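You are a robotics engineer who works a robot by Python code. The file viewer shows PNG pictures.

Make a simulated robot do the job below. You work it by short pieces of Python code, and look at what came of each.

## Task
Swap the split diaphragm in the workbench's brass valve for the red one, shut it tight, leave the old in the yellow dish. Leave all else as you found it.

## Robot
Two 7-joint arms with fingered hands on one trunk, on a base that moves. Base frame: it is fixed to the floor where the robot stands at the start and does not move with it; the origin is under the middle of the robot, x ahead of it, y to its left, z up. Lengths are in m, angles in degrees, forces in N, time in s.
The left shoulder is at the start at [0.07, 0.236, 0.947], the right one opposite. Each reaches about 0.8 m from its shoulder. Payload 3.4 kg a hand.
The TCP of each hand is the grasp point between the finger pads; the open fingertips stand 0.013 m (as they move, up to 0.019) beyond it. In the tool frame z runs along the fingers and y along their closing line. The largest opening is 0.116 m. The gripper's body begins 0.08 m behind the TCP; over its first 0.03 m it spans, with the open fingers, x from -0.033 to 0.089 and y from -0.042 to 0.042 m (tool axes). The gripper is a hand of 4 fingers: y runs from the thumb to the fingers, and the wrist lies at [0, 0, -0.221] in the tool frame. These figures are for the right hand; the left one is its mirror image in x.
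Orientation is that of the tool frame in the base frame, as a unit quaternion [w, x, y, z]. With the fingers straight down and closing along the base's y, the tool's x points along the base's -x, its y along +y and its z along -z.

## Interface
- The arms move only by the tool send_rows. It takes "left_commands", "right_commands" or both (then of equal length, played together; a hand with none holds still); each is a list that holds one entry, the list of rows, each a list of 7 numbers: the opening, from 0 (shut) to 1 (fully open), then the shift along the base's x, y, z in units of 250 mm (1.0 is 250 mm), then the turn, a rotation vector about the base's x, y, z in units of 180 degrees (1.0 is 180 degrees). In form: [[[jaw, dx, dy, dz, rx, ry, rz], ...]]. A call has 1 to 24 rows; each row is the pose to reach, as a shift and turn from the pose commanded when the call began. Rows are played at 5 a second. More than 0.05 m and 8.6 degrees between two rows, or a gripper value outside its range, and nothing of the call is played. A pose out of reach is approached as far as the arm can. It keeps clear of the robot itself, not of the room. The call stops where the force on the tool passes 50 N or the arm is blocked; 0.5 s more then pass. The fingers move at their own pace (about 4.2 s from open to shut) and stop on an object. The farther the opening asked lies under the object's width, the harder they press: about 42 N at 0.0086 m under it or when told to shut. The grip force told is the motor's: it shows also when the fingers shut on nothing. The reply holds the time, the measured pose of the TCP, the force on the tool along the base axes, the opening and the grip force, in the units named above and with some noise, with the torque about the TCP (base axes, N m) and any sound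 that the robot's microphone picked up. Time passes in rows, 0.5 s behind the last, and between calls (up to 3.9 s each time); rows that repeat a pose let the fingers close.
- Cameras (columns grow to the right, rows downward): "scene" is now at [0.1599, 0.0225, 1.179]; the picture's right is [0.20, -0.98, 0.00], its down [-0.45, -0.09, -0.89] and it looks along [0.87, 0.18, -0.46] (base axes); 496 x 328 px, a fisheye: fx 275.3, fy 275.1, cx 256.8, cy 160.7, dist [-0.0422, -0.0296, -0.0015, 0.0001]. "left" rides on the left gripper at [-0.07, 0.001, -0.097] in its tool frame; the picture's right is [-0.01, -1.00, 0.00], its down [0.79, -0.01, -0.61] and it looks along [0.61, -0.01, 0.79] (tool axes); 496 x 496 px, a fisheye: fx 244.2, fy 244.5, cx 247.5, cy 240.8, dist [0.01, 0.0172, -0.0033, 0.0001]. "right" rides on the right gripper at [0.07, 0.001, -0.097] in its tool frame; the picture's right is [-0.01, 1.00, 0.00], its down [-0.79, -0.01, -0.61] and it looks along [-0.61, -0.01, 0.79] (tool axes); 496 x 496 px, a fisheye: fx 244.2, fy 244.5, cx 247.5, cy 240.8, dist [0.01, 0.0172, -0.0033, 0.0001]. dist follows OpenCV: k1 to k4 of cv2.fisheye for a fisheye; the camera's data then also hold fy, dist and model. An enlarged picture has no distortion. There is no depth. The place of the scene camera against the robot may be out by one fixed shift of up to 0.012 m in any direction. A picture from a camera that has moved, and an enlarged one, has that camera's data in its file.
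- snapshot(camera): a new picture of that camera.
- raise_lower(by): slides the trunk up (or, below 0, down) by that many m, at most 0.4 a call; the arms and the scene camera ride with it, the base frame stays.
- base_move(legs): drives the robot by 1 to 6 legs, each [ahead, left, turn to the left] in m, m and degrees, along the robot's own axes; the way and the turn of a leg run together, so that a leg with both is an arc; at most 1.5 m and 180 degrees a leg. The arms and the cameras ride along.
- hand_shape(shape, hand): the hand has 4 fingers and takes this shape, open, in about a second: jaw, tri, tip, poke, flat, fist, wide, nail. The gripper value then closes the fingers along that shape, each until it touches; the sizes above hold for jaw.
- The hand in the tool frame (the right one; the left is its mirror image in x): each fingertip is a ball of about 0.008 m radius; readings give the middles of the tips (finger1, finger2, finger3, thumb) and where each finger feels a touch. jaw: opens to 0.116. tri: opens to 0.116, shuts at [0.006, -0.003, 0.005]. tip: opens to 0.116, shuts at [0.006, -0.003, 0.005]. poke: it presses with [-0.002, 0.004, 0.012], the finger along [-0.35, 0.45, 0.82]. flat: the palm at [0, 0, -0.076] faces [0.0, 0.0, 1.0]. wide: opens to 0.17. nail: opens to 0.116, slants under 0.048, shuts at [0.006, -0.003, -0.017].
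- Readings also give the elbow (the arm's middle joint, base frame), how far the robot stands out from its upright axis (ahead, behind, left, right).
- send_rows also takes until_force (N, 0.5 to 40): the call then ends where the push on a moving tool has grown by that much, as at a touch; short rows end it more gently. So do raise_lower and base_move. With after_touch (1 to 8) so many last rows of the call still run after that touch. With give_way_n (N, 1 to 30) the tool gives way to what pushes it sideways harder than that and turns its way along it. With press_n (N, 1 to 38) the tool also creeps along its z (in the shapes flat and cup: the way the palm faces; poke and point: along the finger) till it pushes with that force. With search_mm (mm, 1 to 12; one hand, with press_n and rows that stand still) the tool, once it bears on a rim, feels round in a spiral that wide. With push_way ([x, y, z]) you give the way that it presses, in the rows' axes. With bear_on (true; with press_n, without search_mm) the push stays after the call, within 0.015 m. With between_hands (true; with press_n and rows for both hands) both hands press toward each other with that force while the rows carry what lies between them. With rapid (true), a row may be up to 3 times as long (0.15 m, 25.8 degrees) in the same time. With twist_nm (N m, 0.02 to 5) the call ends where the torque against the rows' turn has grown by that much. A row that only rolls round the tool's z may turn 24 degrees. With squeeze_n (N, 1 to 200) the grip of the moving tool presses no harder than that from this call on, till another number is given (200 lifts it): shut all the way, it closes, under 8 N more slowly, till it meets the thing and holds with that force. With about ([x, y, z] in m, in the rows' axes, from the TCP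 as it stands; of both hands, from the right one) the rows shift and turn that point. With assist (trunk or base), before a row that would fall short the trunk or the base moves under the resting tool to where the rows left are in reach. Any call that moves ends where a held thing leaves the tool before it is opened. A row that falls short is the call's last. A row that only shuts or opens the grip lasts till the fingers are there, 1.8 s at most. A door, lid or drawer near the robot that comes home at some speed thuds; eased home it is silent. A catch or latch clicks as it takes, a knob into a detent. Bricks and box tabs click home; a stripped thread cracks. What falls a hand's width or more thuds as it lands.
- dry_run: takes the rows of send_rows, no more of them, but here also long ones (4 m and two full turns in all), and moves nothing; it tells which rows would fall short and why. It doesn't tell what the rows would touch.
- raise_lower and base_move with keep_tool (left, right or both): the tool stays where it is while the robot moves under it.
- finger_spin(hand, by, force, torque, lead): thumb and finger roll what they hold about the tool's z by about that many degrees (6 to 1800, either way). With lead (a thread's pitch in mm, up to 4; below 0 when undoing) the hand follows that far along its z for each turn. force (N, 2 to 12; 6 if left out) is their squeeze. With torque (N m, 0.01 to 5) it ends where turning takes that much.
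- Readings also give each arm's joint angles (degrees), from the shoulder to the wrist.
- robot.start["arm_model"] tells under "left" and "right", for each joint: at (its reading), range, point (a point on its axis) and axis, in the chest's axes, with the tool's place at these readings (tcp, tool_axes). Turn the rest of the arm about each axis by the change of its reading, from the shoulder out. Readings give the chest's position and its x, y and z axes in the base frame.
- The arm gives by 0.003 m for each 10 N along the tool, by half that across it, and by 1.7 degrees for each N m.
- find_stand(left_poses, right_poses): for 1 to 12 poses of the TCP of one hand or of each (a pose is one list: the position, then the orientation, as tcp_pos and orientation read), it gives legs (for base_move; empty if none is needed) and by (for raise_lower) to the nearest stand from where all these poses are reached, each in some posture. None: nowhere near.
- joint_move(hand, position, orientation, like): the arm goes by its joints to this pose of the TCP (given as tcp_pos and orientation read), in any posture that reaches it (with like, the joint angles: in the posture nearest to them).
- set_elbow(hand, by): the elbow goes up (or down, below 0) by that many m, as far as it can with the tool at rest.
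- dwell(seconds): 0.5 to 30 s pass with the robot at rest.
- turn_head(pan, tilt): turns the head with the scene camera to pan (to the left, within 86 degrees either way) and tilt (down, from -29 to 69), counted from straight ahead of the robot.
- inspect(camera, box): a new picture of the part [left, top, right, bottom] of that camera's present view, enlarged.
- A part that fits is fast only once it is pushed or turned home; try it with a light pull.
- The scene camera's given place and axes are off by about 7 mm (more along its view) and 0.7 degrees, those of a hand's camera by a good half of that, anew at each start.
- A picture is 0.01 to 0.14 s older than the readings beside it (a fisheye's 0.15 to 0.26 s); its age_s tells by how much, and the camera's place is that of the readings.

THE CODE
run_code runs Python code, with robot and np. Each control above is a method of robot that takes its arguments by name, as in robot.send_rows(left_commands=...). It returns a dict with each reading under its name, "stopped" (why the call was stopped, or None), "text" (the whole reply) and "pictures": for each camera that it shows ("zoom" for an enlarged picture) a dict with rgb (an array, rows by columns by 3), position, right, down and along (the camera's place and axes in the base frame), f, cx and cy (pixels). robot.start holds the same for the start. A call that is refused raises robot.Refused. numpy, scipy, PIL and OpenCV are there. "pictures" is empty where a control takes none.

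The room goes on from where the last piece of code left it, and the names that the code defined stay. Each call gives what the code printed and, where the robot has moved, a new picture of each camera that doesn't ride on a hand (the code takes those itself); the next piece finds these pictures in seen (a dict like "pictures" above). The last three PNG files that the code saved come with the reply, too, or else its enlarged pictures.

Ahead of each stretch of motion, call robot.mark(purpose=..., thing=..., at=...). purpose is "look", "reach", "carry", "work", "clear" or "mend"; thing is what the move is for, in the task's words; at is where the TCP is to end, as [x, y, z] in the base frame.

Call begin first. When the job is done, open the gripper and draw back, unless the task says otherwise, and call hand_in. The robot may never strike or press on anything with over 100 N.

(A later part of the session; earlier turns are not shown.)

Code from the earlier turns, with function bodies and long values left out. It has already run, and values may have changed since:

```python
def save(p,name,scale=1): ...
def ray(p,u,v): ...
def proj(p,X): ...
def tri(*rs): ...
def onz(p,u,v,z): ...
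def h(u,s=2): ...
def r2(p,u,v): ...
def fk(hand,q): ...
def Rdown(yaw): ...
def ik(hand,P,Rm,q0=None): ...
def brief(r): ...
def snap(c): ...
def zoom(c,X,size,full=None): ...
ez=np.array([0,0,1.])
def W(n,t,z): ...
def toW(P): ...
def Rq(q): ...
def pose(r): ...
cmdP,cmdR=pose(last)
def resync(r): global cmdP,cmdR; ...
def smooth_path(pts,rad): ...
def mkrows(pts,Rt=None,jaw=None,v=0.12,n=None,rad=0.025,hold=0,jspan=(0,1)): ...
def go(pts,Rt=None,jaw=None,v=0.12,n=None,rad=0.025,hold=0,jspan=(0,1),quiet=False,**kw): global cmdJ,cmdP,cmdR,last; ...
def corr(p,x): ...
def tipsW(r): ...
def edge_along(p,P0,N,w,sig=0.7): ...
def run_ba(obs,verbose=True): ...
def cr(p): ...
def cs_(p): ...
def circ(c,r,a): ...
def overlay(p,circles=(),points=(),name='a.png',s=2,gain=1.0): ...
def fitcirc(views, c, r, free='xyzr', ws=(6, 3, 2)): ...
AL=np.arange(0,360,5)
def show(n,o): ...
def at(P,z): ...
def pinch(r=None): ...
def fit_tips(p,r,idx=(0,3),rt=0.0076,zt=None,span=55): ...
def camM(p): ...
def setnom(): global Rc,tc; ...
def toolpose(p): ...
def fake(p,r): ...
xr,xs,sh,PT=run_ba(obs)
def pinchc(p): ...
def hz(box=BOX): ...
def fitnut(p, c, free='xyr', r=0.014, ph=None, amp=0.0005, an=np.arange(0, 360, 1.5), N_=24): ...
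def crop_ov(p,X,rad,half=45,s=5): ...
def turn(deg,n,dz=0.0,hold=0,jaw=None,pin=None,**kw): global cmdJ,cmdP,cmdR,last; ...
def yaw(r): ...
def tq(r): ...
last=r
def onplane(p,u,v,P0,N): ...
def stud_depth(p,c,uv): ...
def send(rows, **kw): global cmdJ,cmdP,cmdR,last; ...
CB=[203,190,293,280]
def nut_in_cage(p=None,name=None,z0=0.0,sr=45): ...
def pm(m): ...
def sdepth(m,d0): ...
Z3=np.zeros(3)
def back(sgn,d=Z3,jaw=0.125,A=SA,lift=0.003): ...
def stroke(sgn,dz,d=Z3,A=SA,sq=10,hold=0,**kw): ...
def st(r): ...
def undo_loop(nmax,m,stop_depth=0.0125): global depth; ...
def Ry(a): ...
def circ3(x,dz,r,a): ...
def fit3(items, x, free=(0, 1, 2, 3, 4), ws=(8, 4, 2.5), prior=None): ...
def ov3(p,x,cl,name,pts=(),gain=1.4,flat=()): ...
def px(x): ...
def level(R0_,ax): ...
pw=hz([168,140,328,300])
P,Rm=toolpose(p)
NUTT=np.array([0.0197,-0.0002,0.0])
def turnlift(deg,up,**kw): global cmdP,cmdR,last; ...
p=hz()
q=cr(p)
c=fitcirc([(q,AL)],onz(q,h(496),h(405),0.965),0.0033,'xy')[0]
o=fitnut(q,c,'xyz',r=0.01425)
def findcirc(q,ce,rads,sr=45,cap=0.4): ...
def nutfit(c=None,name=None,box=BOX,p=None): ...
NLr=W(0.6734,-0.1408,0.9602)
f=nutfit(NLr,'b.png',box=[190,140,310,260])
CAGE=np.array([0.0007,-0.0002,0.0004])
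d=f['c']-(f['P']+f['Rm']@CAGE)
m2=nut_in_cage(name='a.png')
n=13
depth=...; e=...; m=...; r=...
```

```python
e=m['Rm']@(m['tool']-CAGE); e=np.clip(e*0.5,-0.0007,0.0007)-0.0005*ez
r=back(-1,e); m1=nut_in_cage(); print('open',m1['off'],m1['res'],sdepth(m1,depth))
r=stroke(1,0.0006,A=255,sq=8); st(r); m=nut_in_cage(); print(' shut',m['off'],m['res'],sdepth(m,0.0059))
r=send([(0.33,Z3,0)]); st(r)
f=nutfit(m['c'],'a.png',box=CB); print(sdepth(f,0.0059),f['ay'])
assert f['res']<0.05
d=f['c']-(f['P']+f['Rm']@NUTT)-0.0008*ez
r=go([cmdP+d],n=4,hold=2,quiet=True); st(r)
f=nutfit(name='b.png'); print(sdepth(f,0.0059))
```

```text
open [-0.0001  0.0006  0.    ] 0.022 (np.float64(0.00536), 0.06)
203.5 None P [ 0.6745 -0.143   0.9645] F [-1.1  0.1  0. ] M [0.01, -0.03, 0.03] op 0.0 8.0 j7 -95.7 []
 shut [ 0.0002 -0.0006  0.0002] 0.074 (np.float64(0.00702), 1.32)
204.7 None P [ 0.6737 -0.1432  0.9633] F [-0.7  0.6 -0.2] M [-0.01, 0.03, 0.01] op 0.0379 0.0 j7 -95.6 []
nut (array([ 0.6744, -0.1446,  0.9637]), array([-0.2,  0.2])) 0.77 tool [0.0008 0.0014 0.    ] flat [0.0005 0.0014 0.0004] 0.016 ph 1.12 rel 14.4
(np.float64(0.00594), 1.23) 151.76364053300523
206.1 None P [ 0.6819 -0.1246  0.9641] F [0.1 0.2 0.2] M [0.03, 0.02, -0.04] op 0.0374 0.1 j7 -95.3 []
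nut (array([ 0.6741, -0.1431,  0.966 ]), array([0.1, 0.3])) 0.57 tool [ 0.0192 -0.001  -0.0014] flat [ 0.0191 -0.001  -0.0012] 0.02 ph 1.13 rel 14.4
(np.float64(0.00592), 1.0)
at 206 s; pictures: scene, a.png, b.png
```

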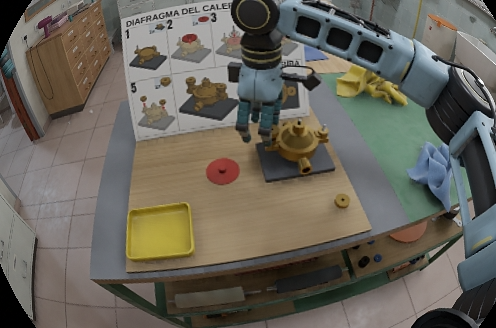

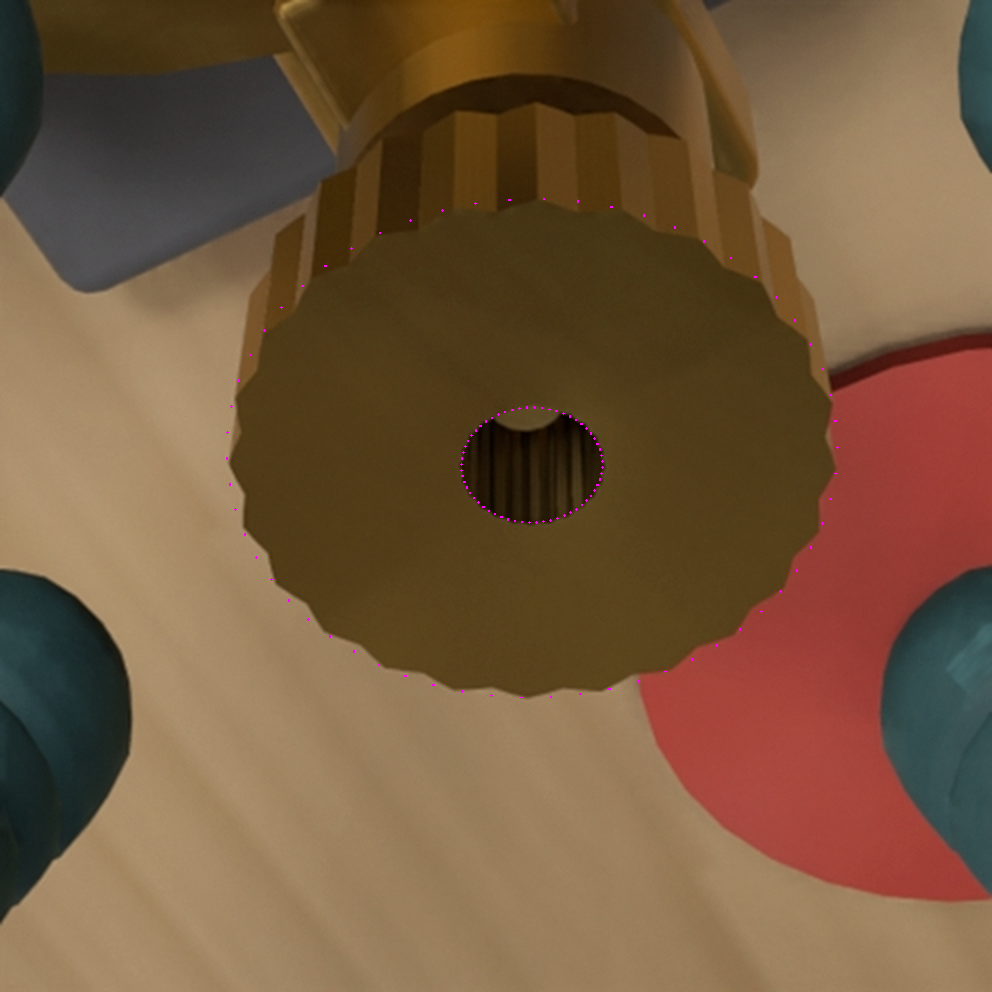

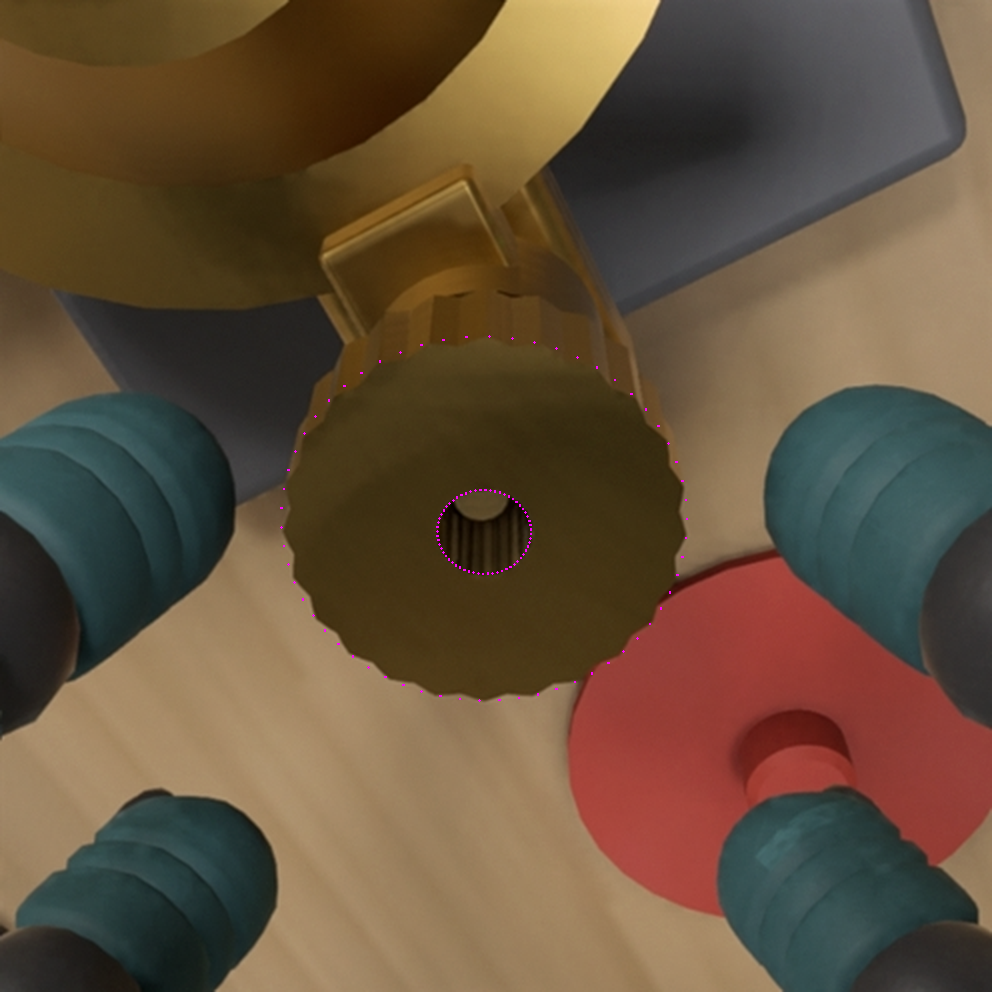

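```python
def grip(e=Z3,sq=22,n=8):
    r=send([(0,e,0)]*n,squeeze_n=sq)
    return r
e=f['c']-(f['P']+f['Rm']@NUTT); e[2]=0
r=grip(e*0.8,22,7); st(r); f0=nutfit()
r=turn(20,3); st(r)
r=send([(0,ez*0.0007*i,0) for i in range(1,6)]+[(0,ez*0.0035,0)],until_force=9); st(r)
f=nutfit(name='a.png')
```

```text
209.2 None P [ 0.6836 -0.1246  0.9622] F [0.7 1.5 0.1] M [0.02, -0.01, -0.01] op 0.0162 18.0 j7 -95.4 []
nut (array([ 0.6741, -0.144 ,  0.9659]), array([ 4.2, -1.9])) 0.78 tool [ 0.022  -0.0007 -0.0019] flat [ 0.0231 -0.0006 -0.0044] 0.131 ph 1.96 rel 0.2
210.5 None P [ 0.6767 -0.1213  0.9636] F [-0.7  0.9  0.9] M [0.03, 0.01, -0.01] op 0.0162 22.3 j7 -114.6 []
211.8 None P [ 0.6765 -0.1207  0.9658] F [-0.6  1.1 -1.1] M [0.04, -0.01, -0.01] op 0.0161 21.6 j7 -114.6 []
nut (array([ 0.6733, -0.1446,  0.9674]), array([ 7.8, -1.2])) 0.92 tool [ 0.0223 -0.0005 -0.0009] flat [ 0.0241 -0.0005 -0.0052] 0.173 ph 8.18 rel 1.0
at 212 s; pictures: scene, a.png
```

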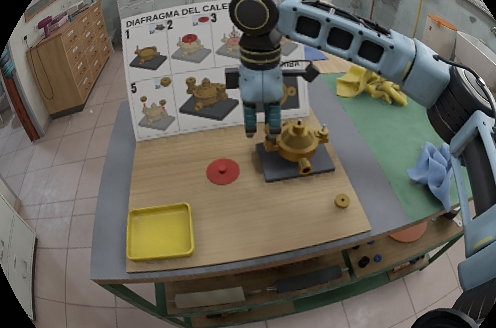

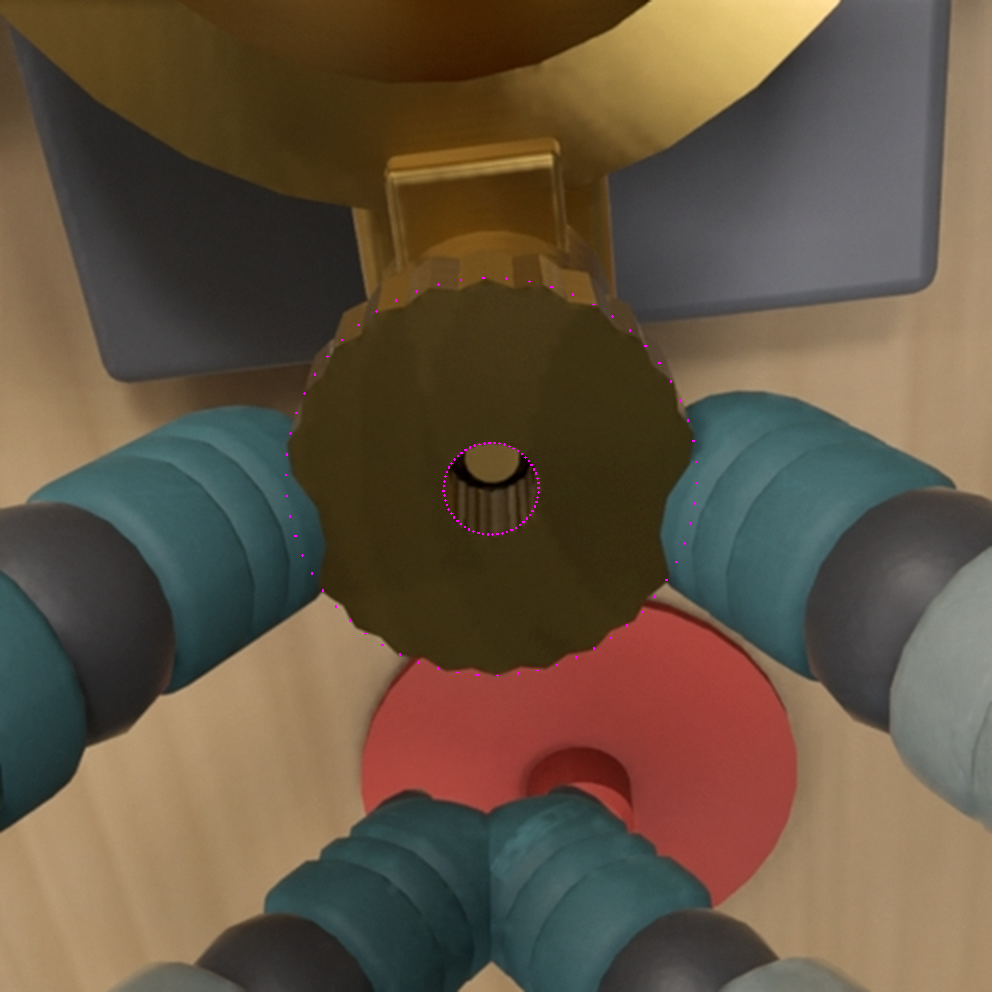

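```python
resync(last)
NLP=W(0.545,-0.178,0.8715); Rt=Ry(90); T=at(NLP,0.8865)-Rt@np.array([0.021,0,-0.001])
robot.mark(purpose='carry',thing='left knurled nut of the brass valve',at=list(T))
r=go([cmdP+0.018*ez+W(0,0.0005,0)],n=5,quiet=True,squeeze_n=15); st(r)
f=nutfit()
assert r['right_finger_force']>10 and abs(f['tool'][0]-0.021)<0.004
r=go([at(0.5*(cmdP+T),0.99),at(T,0.945),T+0.008*ez],Rt=Rt,rad=0.05,quiet=True); st(r)
r=go([T-0.003*ez],n=6,until_force=2.5,quiet=True); st(r)
f=nutfit(name='a.png')
```

```text
213.5 None P [ 0.6759 -0.1225  0.9832] F [0.7 0.9 0.3] M [0.0, 0.02, -0.02] op 0.0156 15.5 j7 -114.9 []
nut (array([ 0.6743, -0.1453,  0.9852]), array([ 4.9, -0.6])) 0.83 tool [ 0.0223 -0.001  -0.0009] flat [ 0.0233 -0.0009 -0.0032] 0.12 ph 7.1 rel 14.8
217.4 None P [ 0.5656 -0.1807  0.8958] F [0.6 0.5 0.4] M [0.02, -0.04, 0.01] op 0.0156 14.8 j7 -21.1 []
218.9 None P [ 0.5653 -0.1791  0.8838] F [ 0.5 -1.3  1.1] M [0.03, 0.01, 0.0] op 0.0156 15.1 j7 -20.9 []
nut (array([ 0.5422, -0.1811,  0.8857]), array([-0.9, -3.4])) 0.51 tool [ 0.0228 -0.001  -0.0019] flat [ 0.0236 -0.001  -0.0037] 0.111 ph 0.21 rel 0.3
at 219 s; pictures: scene, a.png
```

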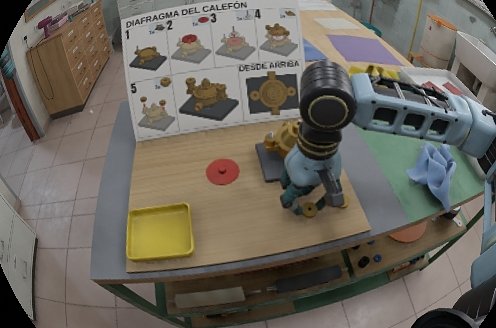

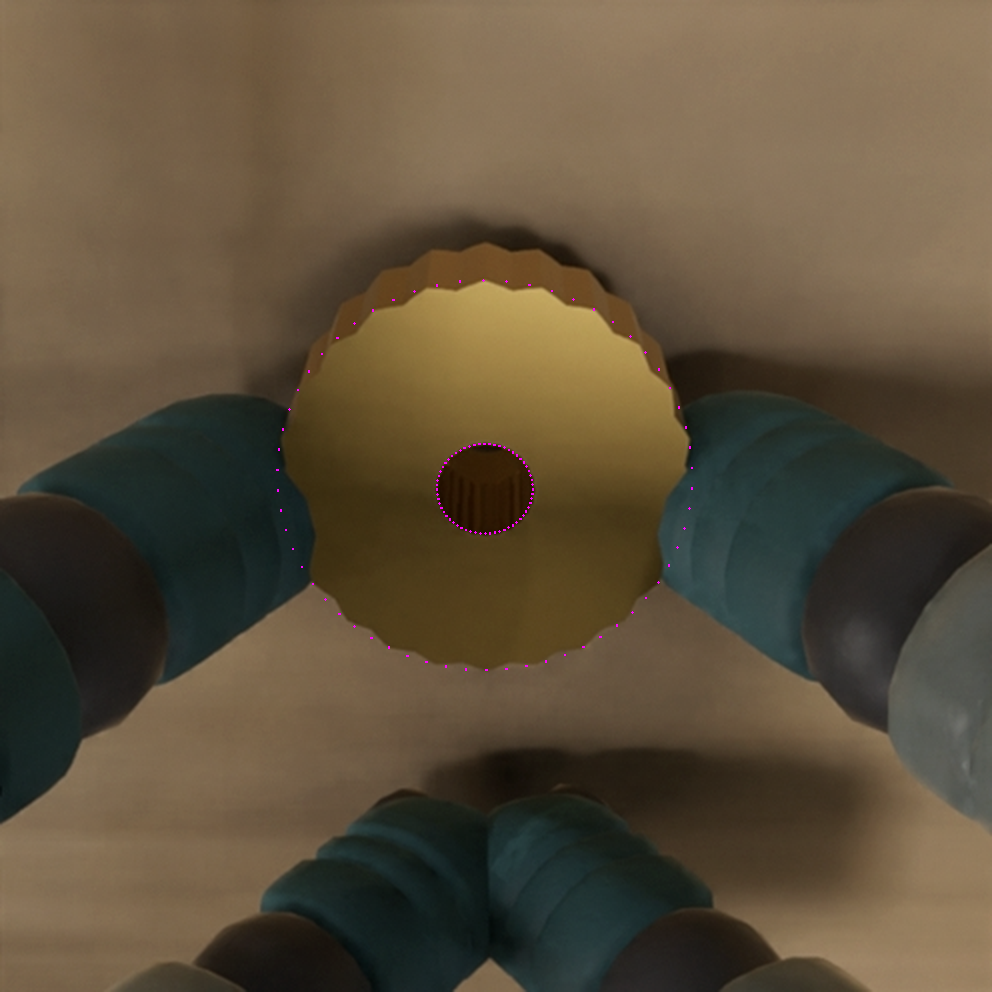

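```python
robot.mark(purpose='clear',thing='left knurled nut of the brass valve',at=list(cmdP+0.03*ez))
r=send([(0.32,Z3,0)]); st(r); print(r.get('right_touch'))
f=nutfit(); parkL=dict(P=pose(r)[0],R=Ry(90),tool=f['flat'])
assert r.get('right_touch') is None and r['right_opening']>0.034 and f['res']<0.05
BOSST=np.array([0.0195,-0.0002,-0.0015])
VCr=W(0.6722,-0.1932,0.9685); T=VCr-Ry(90)@BOSST
robot.mark(purpose='reach',thing='cover of the brass valve',at=list(T))
r=go([at(cmdP,0.985),at(T,1.02),T+0.022*ez],rad=0.05,hold=2,quiet=True); st(r)
WB=[118,70,378,330]
pw=hz(WB); p=hz(); q=cr(p); P,Rm=toolpose(p)
c=findcirc(q,VCr,[0.011]); o=show('boss',fitcirc([(q,AL)],c,0.011,'xyz'))
print(Rm.T@(o[0]-P))
ov=o[0]
overlay(q,[(ov,0.011),(ov-0.016*ez,0.018)],name='a.png')
lugv=(PT['NL']-PT['NR'])/2
overlay(cr(pw),[(ov,0.011),(ov-0.0337*ez,0.0405),(ov+lugv-0.023*ez,0.0105),(ov-lugv-0.023*ez,0.0105)],[ov+lugv-0.0103*ez,ov-lugv-0.0103*ez],name='b.png')
```

```text
220.2 None P [ 0.5673 -0.1783  0.8832] F [-0.2 -0.3  0.4] M [-0.01, 0.02, -0.02] op 0.0389 0.0 j7 -20.9 []
[None, [-0.0188, 0.0291, 0.0134], None, None]
nut (array([ 0.5431, -0.1808,  0.8864]), array([0.1, 0.3])) 0.4 tool [ 0.0224 -0.0014 -0.0034] flat [ 0.0222 -0.0014 -0.003 ] 0.02 ph 14.81 rel 15.0
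Traceback (most recent call last):
  File "code57", line 5, in <module>
    assert r.get('right_touch') is None and r['right_opening']>0.034 and f['res']<0.05
           ^^^^^^^^^^^^^^^^^^^^^^^^^^^^^^^^^^^^^^^^^^^^^^^^^^^^^^^^^^^^^^^^^^^^^^^^^^^
AssertionError
at 220 s; pictures: scene, 229_zoom.png
```

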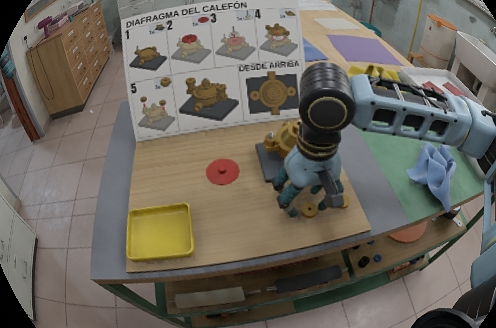

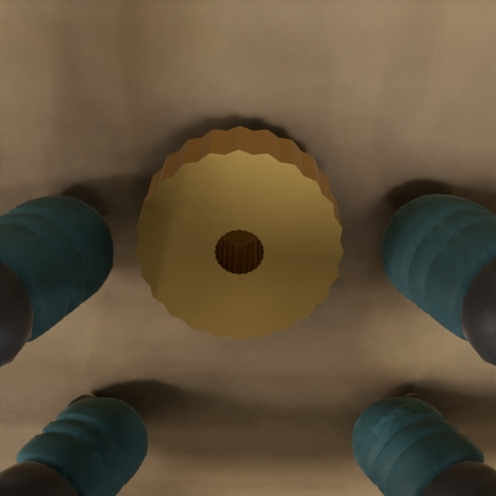

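```python
BOSST=np.array([0.0195,-0.0002,-0.0015])
resync(last)
VCr=W(0.6722,-0.1932,0.9685); T=VCr-Ry(90)@BOSST
robot.mark(purpose='reach',thing='cover of the brass valve',at=list(T))
r=go([at(cmdP,0.985),at(T,1.02),T+0.022*ez],Rt=Ry(90),rad=0.05,hold=2,quiet=True,jaw=0.29,jspan=(0.4,1)); st(r)
WB=[118,70,378,330]
pw=hz(WB); p=hz(); q=cr(p); P,Rm=toolpose(p)
c=findcirc(q,VCr,[0.011]); o=show('boss',fitcirc([(q,AL)],c,0.011,'xyz'))
print(Rm.T@(o[0]-P))
ov=o[0]
overlay(q,[(ov,0.011),(ov-0.016*ez,0.018)],name='a.png')
lugv=(PT['NL']-PT['NR'])/2
overlay(cr(pw),[(ov,0.011),(ov-0.0337*ez,0.0405),(ov+lugv-0.023*ez,0.0105),(ov-lugv-0.023*ez,0.0105)],[ov+lugv-0.0103*ez,ov-lugv-0.0103*ez],name='b.png')
```

```text
222.7 None P [ 0.6906 -0.1927  0.9893] F [-0.   0.  -0.4] M [-0.01, 0.0, 0.0] op 0.0335 0.1 j7 -42.0 []
boss [ 0.6721 -0.1934  0.9661] r 0.011 res 0.11 71
[0.0183 0.0001 0.0242]
at 223 s; pictures: scene, a.png, b.png
```

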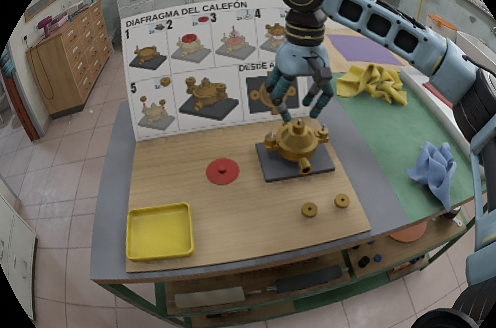

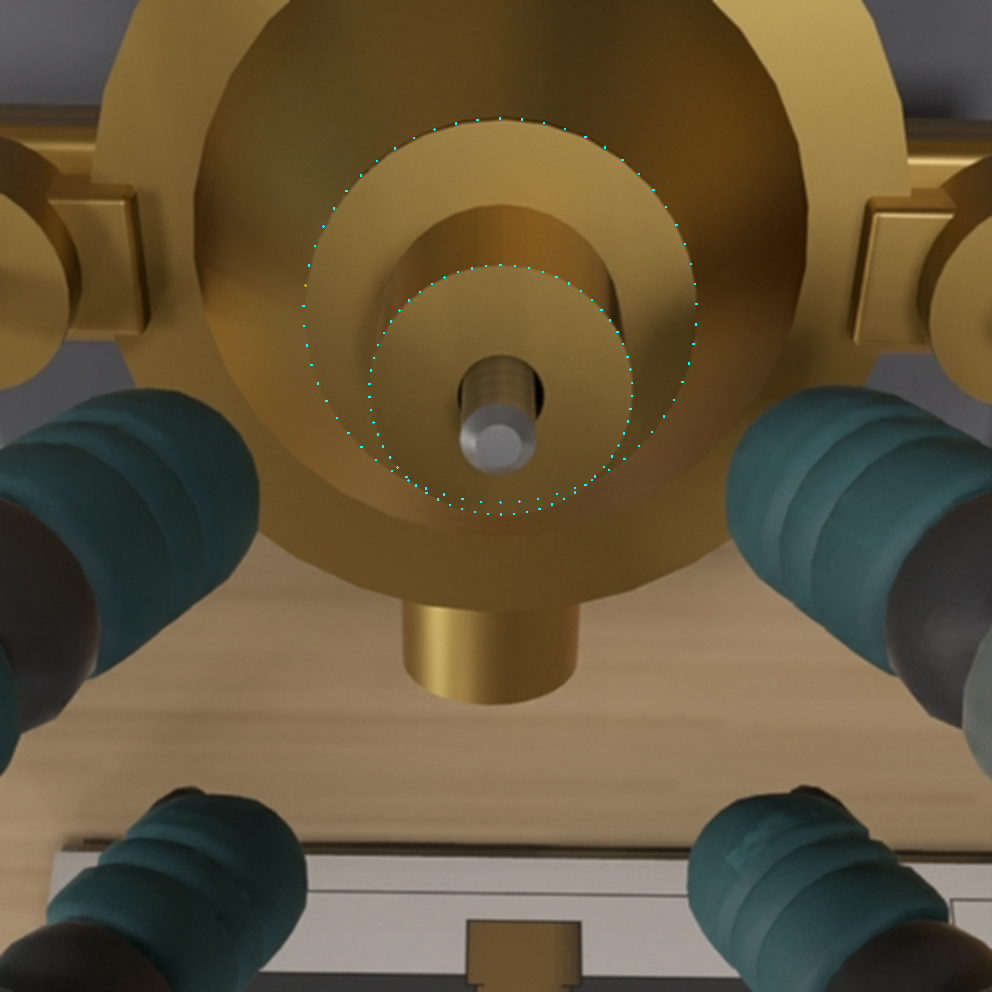

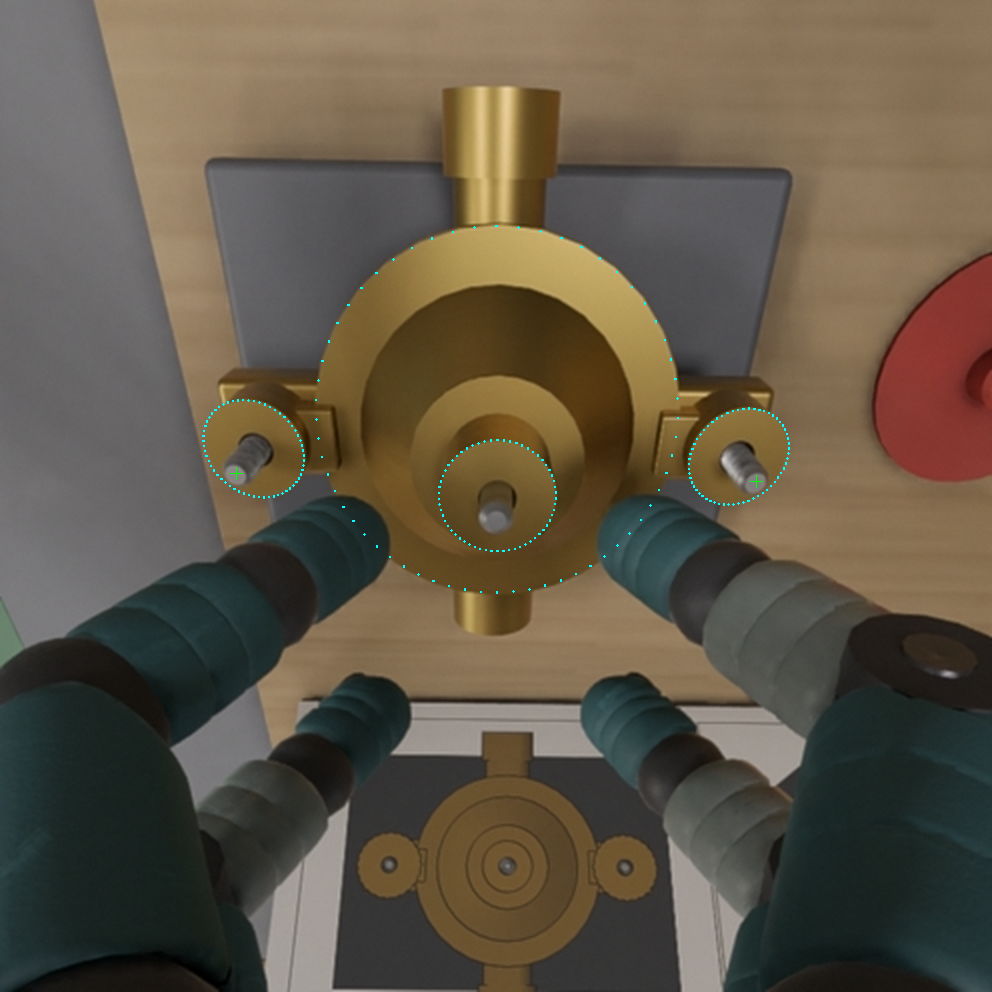

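```python
ref_closed_w=pw; ref_closed=p
BOSST=np.array([0.0197,-0.0002,-0.002])
def bossfit(c=None,name=None,p=None):
    p=p or hz();q=cr(p);P,Rm=toolpose(p)
    if c is None: c=P+Rm@BOSST
    c=findcirc(q,c,[0.011]); o=fitcirc([(q,AL)],c,0.011,'xyz')
    print('boss',toW(o[0]),'tool',Rm.T@(o[0]-P),round(o[2],2))
    if name: overlay(q,[(o[0],0.011),(o[0]-0.016*ez,0.018)],name=name)
    return dict(c=o[0],P=P,Rm=Rm,p=p,tool=Rm.T@(o[0]-P))
d=ov-(P+Rm@BOSST)
r=go([cmdP+d],n=5,hold=2,quiet=True); st(r)
b=bossfit(name='a.png')
```

```text
224.2 None P [ 0.692 -0.193  0.963] F [ 0.2 -0.3  0.3] M [0.03, 0.0, 0.04] op 0.0335 0.0 j7 -41.6 []
boss [ 0.6705 -0.1958  0.9672] tool [ 0.0201 -0.0003 -0.0038] 0.11
at 224 s; pictures: scene, a.png
```

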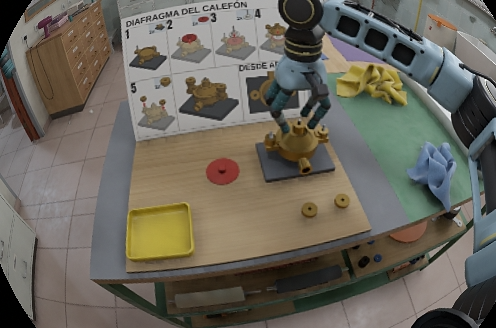

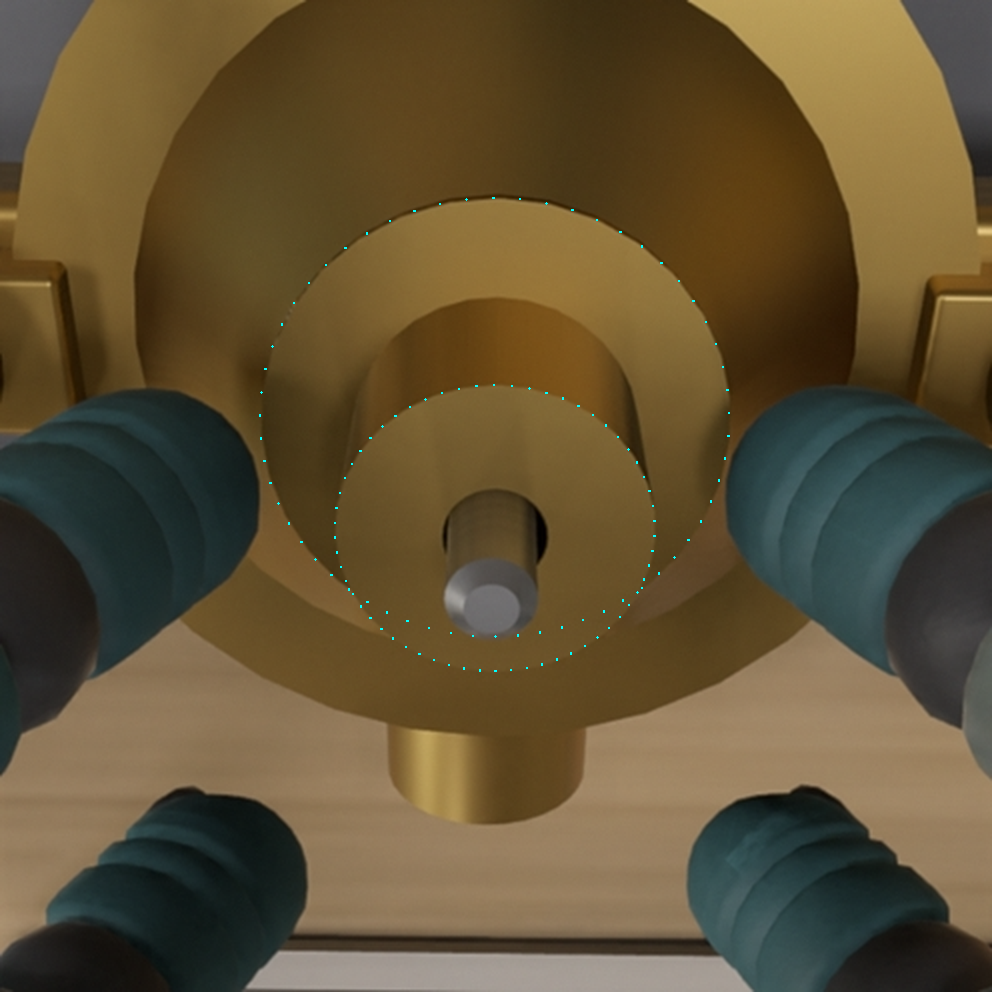

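```python
r=grip(0.0012*ez,32,8); st(r); print(r.get('right_touch')); b=bossfit(); cover_seat=dict(P=pose(r)[0],cmd=cmdP.copy(),tool=b['tool'])
assert abs(b['tool'][0]-0.0197)<0.002
CVP=W(0.690,0.075,0.870)
robot.mark(purpose='carry',thing='cover of the brass valve',at=list(at(CVP,0.91)-Ry(90)@BOSST))
r=go([cmdP+0.02*ez],n=7,until_force=10,quiet=True); st(r); b=bossfit()
pw=hz(WB); save(pw,'a.png',2); save(zoom('scene',at(VCr,0.95),90),'b.png',2)
```

```text
226.5 None P [ 0.6936 -0.193   0.9642] F [0.1 0.  0.3] M [0.07, 0.06, -0.01] op 0.0123 14.4 j7 -41.8 []
[[0.0198, 0.0162, 0.012], None, None, [0.0202, -0.0176, 0.0106]]
boss [ 0.6721 -0.1942  0.9683] tool [ 0.0213 -0.0003 -0.0039] 0.1
228.3 None P [ 0.6926 -0.1931  0.9841] F [-0.8  0.  -3.7] M [0.02, -0.08, 0.01] op 0.0123 32.0 j7 -42.0 []
boss [ 0.6712 -0.195   0.9883] tool [ 0.0219 -0.     -0.0044] 0.3
at 228 s; pictures: scene, a.png, b.png
```

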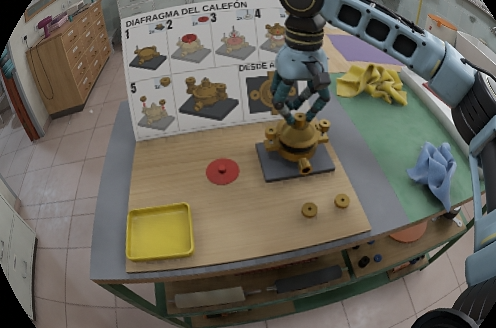

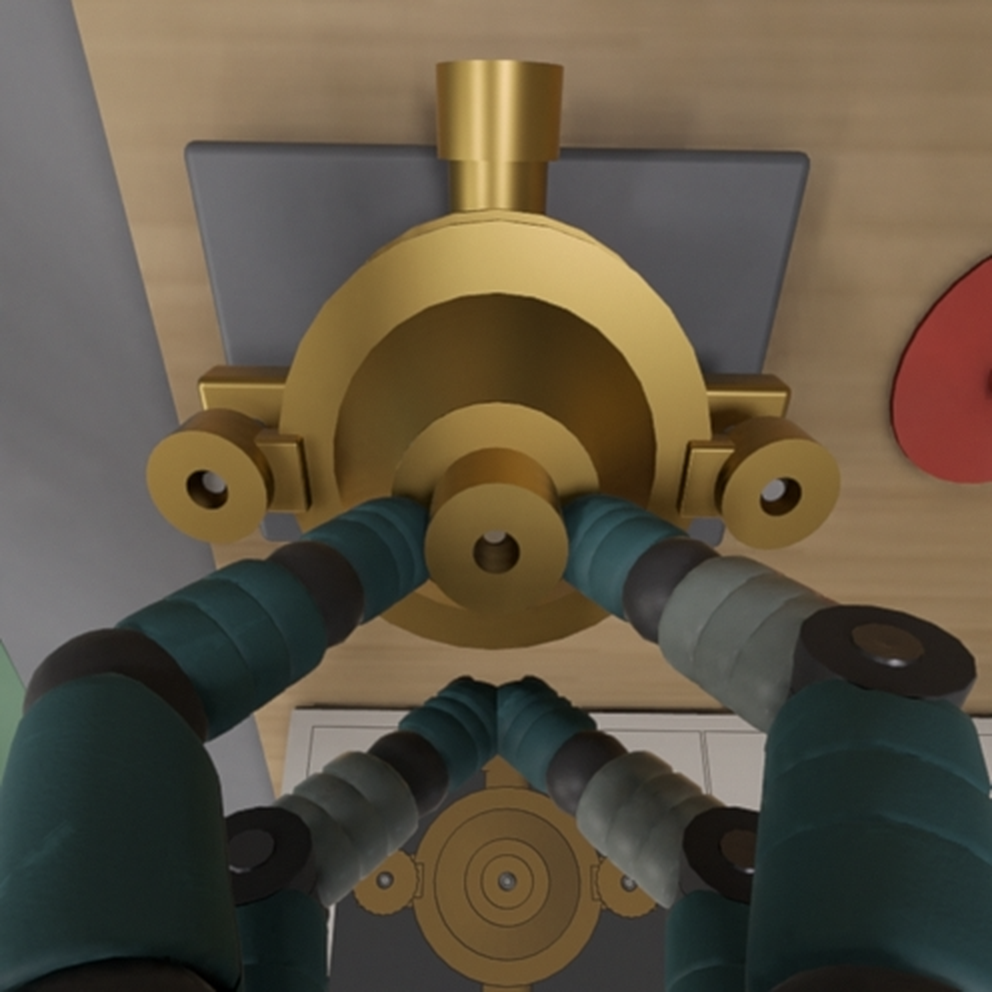

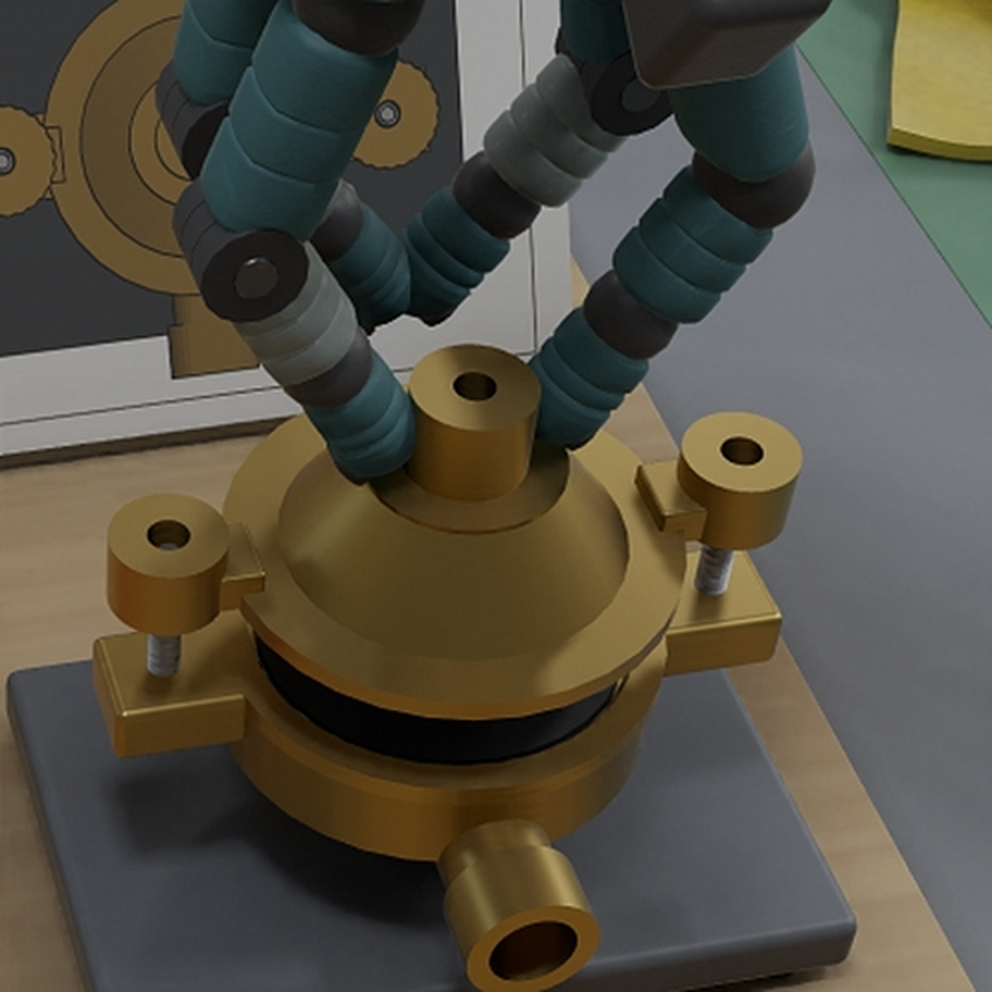

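```python
ref_lift20=pw
r=go([cmdP+0.04*ez],n=8,quiet=True,until_force=8); st(r); b=bossfit()
pw=hz(WB); save(pw,'a.png',2); save(zoom('scene',at(VCr,0.97),100),'b.png',2); ref_lift60=pw
```

```text
230.8 None P [ 0.6923 -0.1934  1.0219] F [ 0.2 -0.8 -3.5] M [0.03, -0.08, -0.05] op 0.0123 31.8 j7 -42.9 []
boss [ 0.671  -0.1946  1.0292] tool [ 0.022  -0.     -0.0045] 0.37
at 231 s; pictures: scene, a.png, b.png
```

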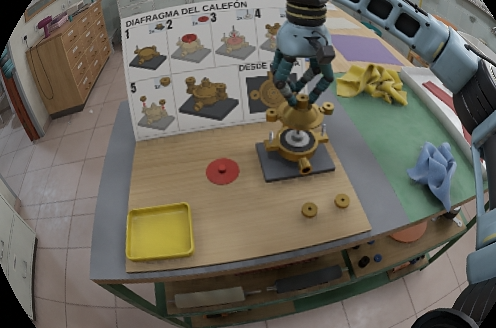

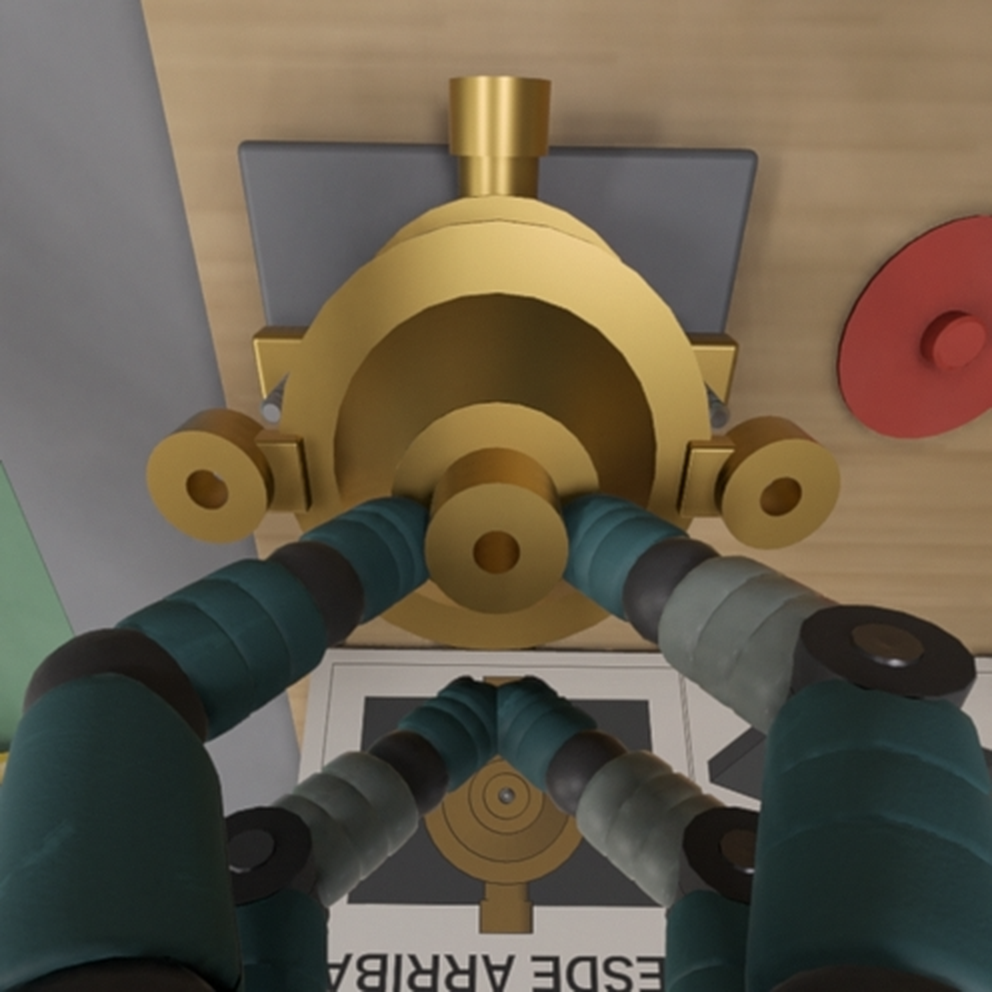

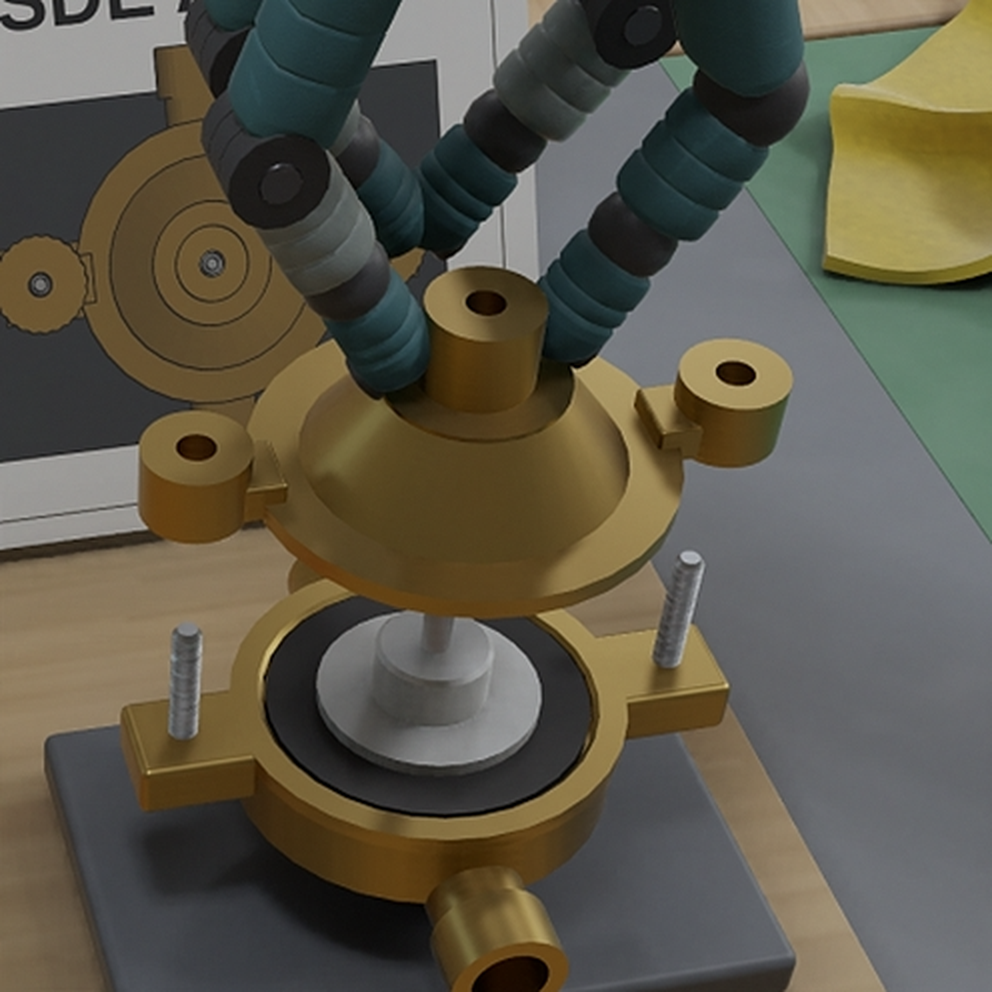

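```python
CVP=W(0.556,-0.066,0.870); T=at(CVP,0.9083)-Ry(90)@np.array([0.022,0,-0.0045])
robot.mark(purpose='carry',thing='cover of the brass valve',at=list(T))
r=go([cmdP+0.012*ez,at(T,cmdP[2]+0.012),T+0.011*ez],v=0.08,rad=0.06,quiet=True); st(r); b=bossfit()
r=go([T-0.004*ez],n=7,until_force=3.5,quiet=True); st(r); b=bossfit()
pw=hz(WB); save(pw,'a.png',2); sv=zoom('scene',at(VCr,0.945),70); save(sv,'b.png',2); ref_open_s=sv
```

```text
234.7 None P [ 0.5782 -0.0668  0.9141] F [-0.1 -0.6 -4. ] M [0.03, -0.06, 0.02] op 0.0123 32.3 j7 -10.6 []
boss [ 0.5538 -0.067   0.9194] tool [ 0.022  -0.     -0.0044] 0.21
236.6 stopped in row 7 (right hand): the force on the tool changed by as much as was asked; the commanded pose now lies on the row's line, as far along as the tool got P [ 0.578  -0.0677  0.9043] F [-0.9  0.1 -4.6] M [0.01, -0.05, 0.02] op 0.0123 31.9 j7 -10.8 []
boss [ 0.5569 -0.0675  0.9092] tool [ 0.0215 -0.0001 -0.004 ] 0.11
at 237 s; pictures: scene, a.png, b.png
```

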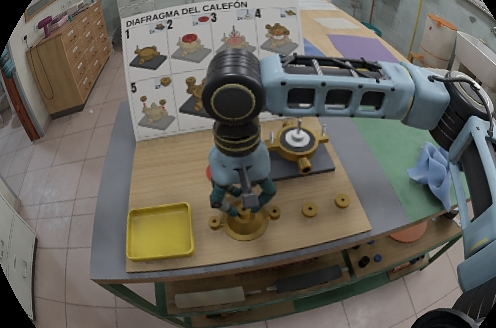

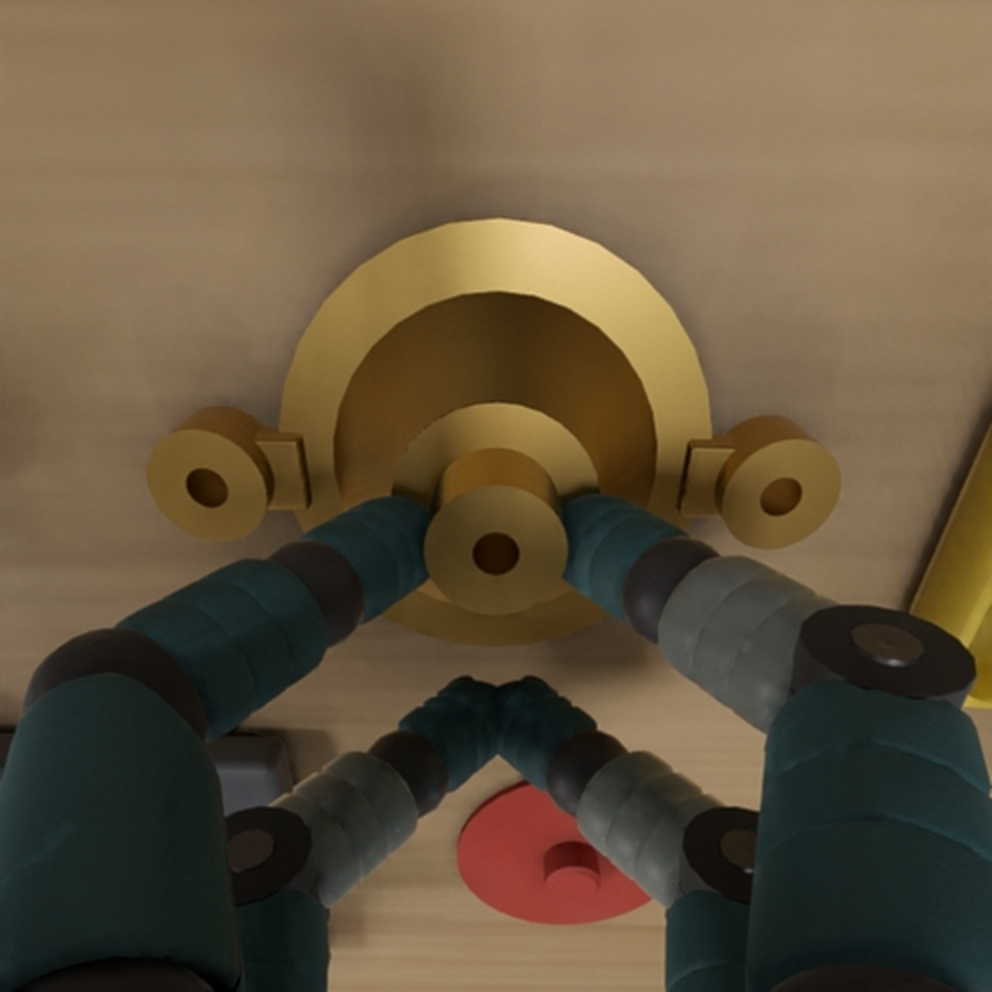

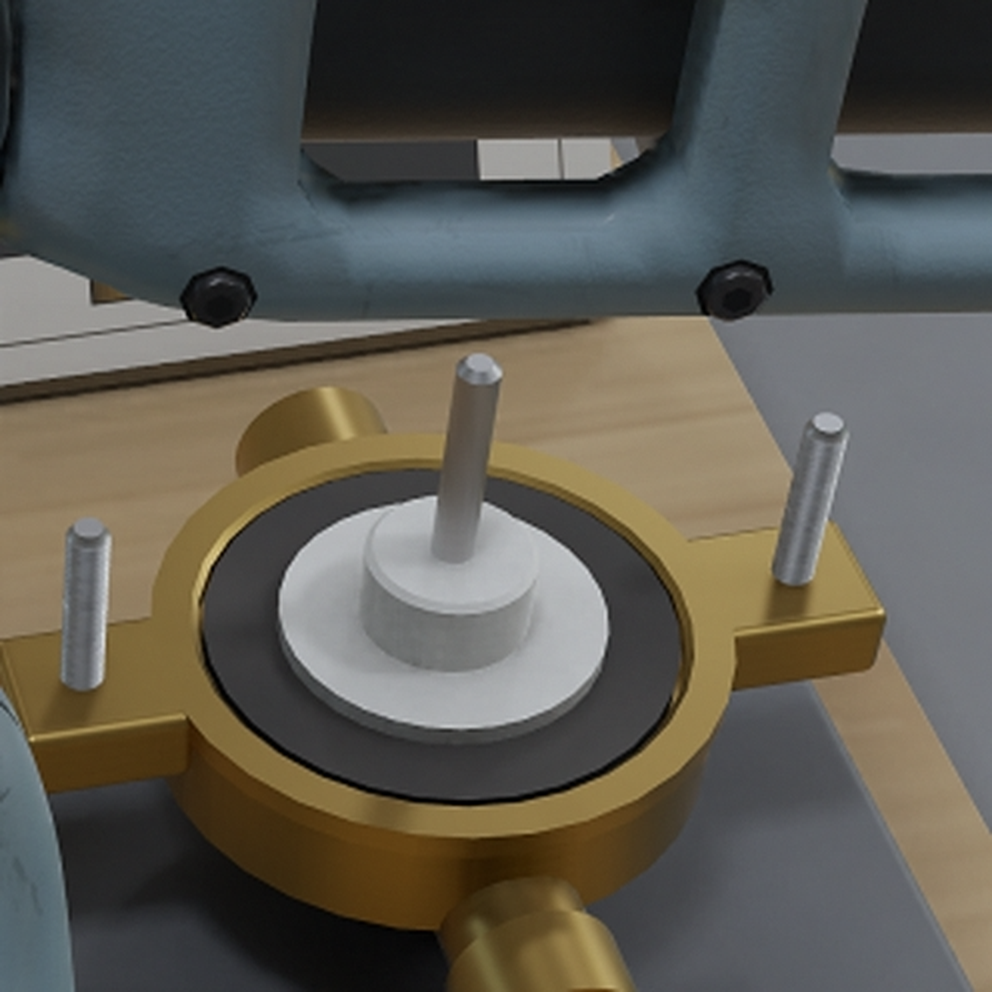

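```python
robot.mark(purpose='clear',thing='cover of the brass valve',at=list(cmdP+0.03*ez))
r=send([(0,-0.0008*ez,0),(0.3,-0.0008*ez,0)]); st(r); print(r.get('right_touch')); b=bossfit(); parkC=dict(P=pose(r)[0],R=Ry(90),tool=b['tool'])
sv=zoom('scene',at(VCr,0.945),70); q=cs_(sv); VC=PT['boss']
o1=show('rim',fitcirc([(q,np.r_[np.arange(-70,70,4),np.arange(110,250,4)])],at(VC,0.932),0.0405,'zr'))
o2=show('disc',fitcirc([(q,AL)],at(VC,0.933),0.023,'zr'))
o3=show('hub',fitcirc([(q,AL)],at(VC,0.944),0.0118,'zr'))
o4=show('rim in',fitcirc([(q,AL)],at(VC,0.932),0.0352,'zr',ws=(3,2)))
o5=show('dia',fitcirc([(q,np.arange(-120,70,4))],at(VC,0.930),0.033,'zr',ws=(3,2)))
overlay(q,[(o[0],o[1]) for o in (o1,o2,o3,o4,o5)])
```

```text
237.9 None P [ 0.5772 -0.0652  0.9021] F [ 0.9 -0.2 -0.1] M [0.0, 0.02, 0.0] op 0.0356 0.1 j7 -10.8 []
None
boss [ 0.5539 -0.0685  0.8991] tool [ 0.0238 -0.001   0.0033] 0.55
rim [ 0.6712 -0.1917  0.9328] r 0.04095 res 0.35 68
disc [ 0.6712 -0.1917  0.9353] r 0.02307 res 0.58 72
hub [ 0.6712 -0.1917  0.9463] r 0.01207 res 0.55 70
rim in [ 0.6712 -0.1917  0.9329] r 0.03517 res 0.45 70
dia [ 0.6712 -0.1917  0.9309] r 0.03368 res 0.18 24
at 238 s; pictures: scene, a.png
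```

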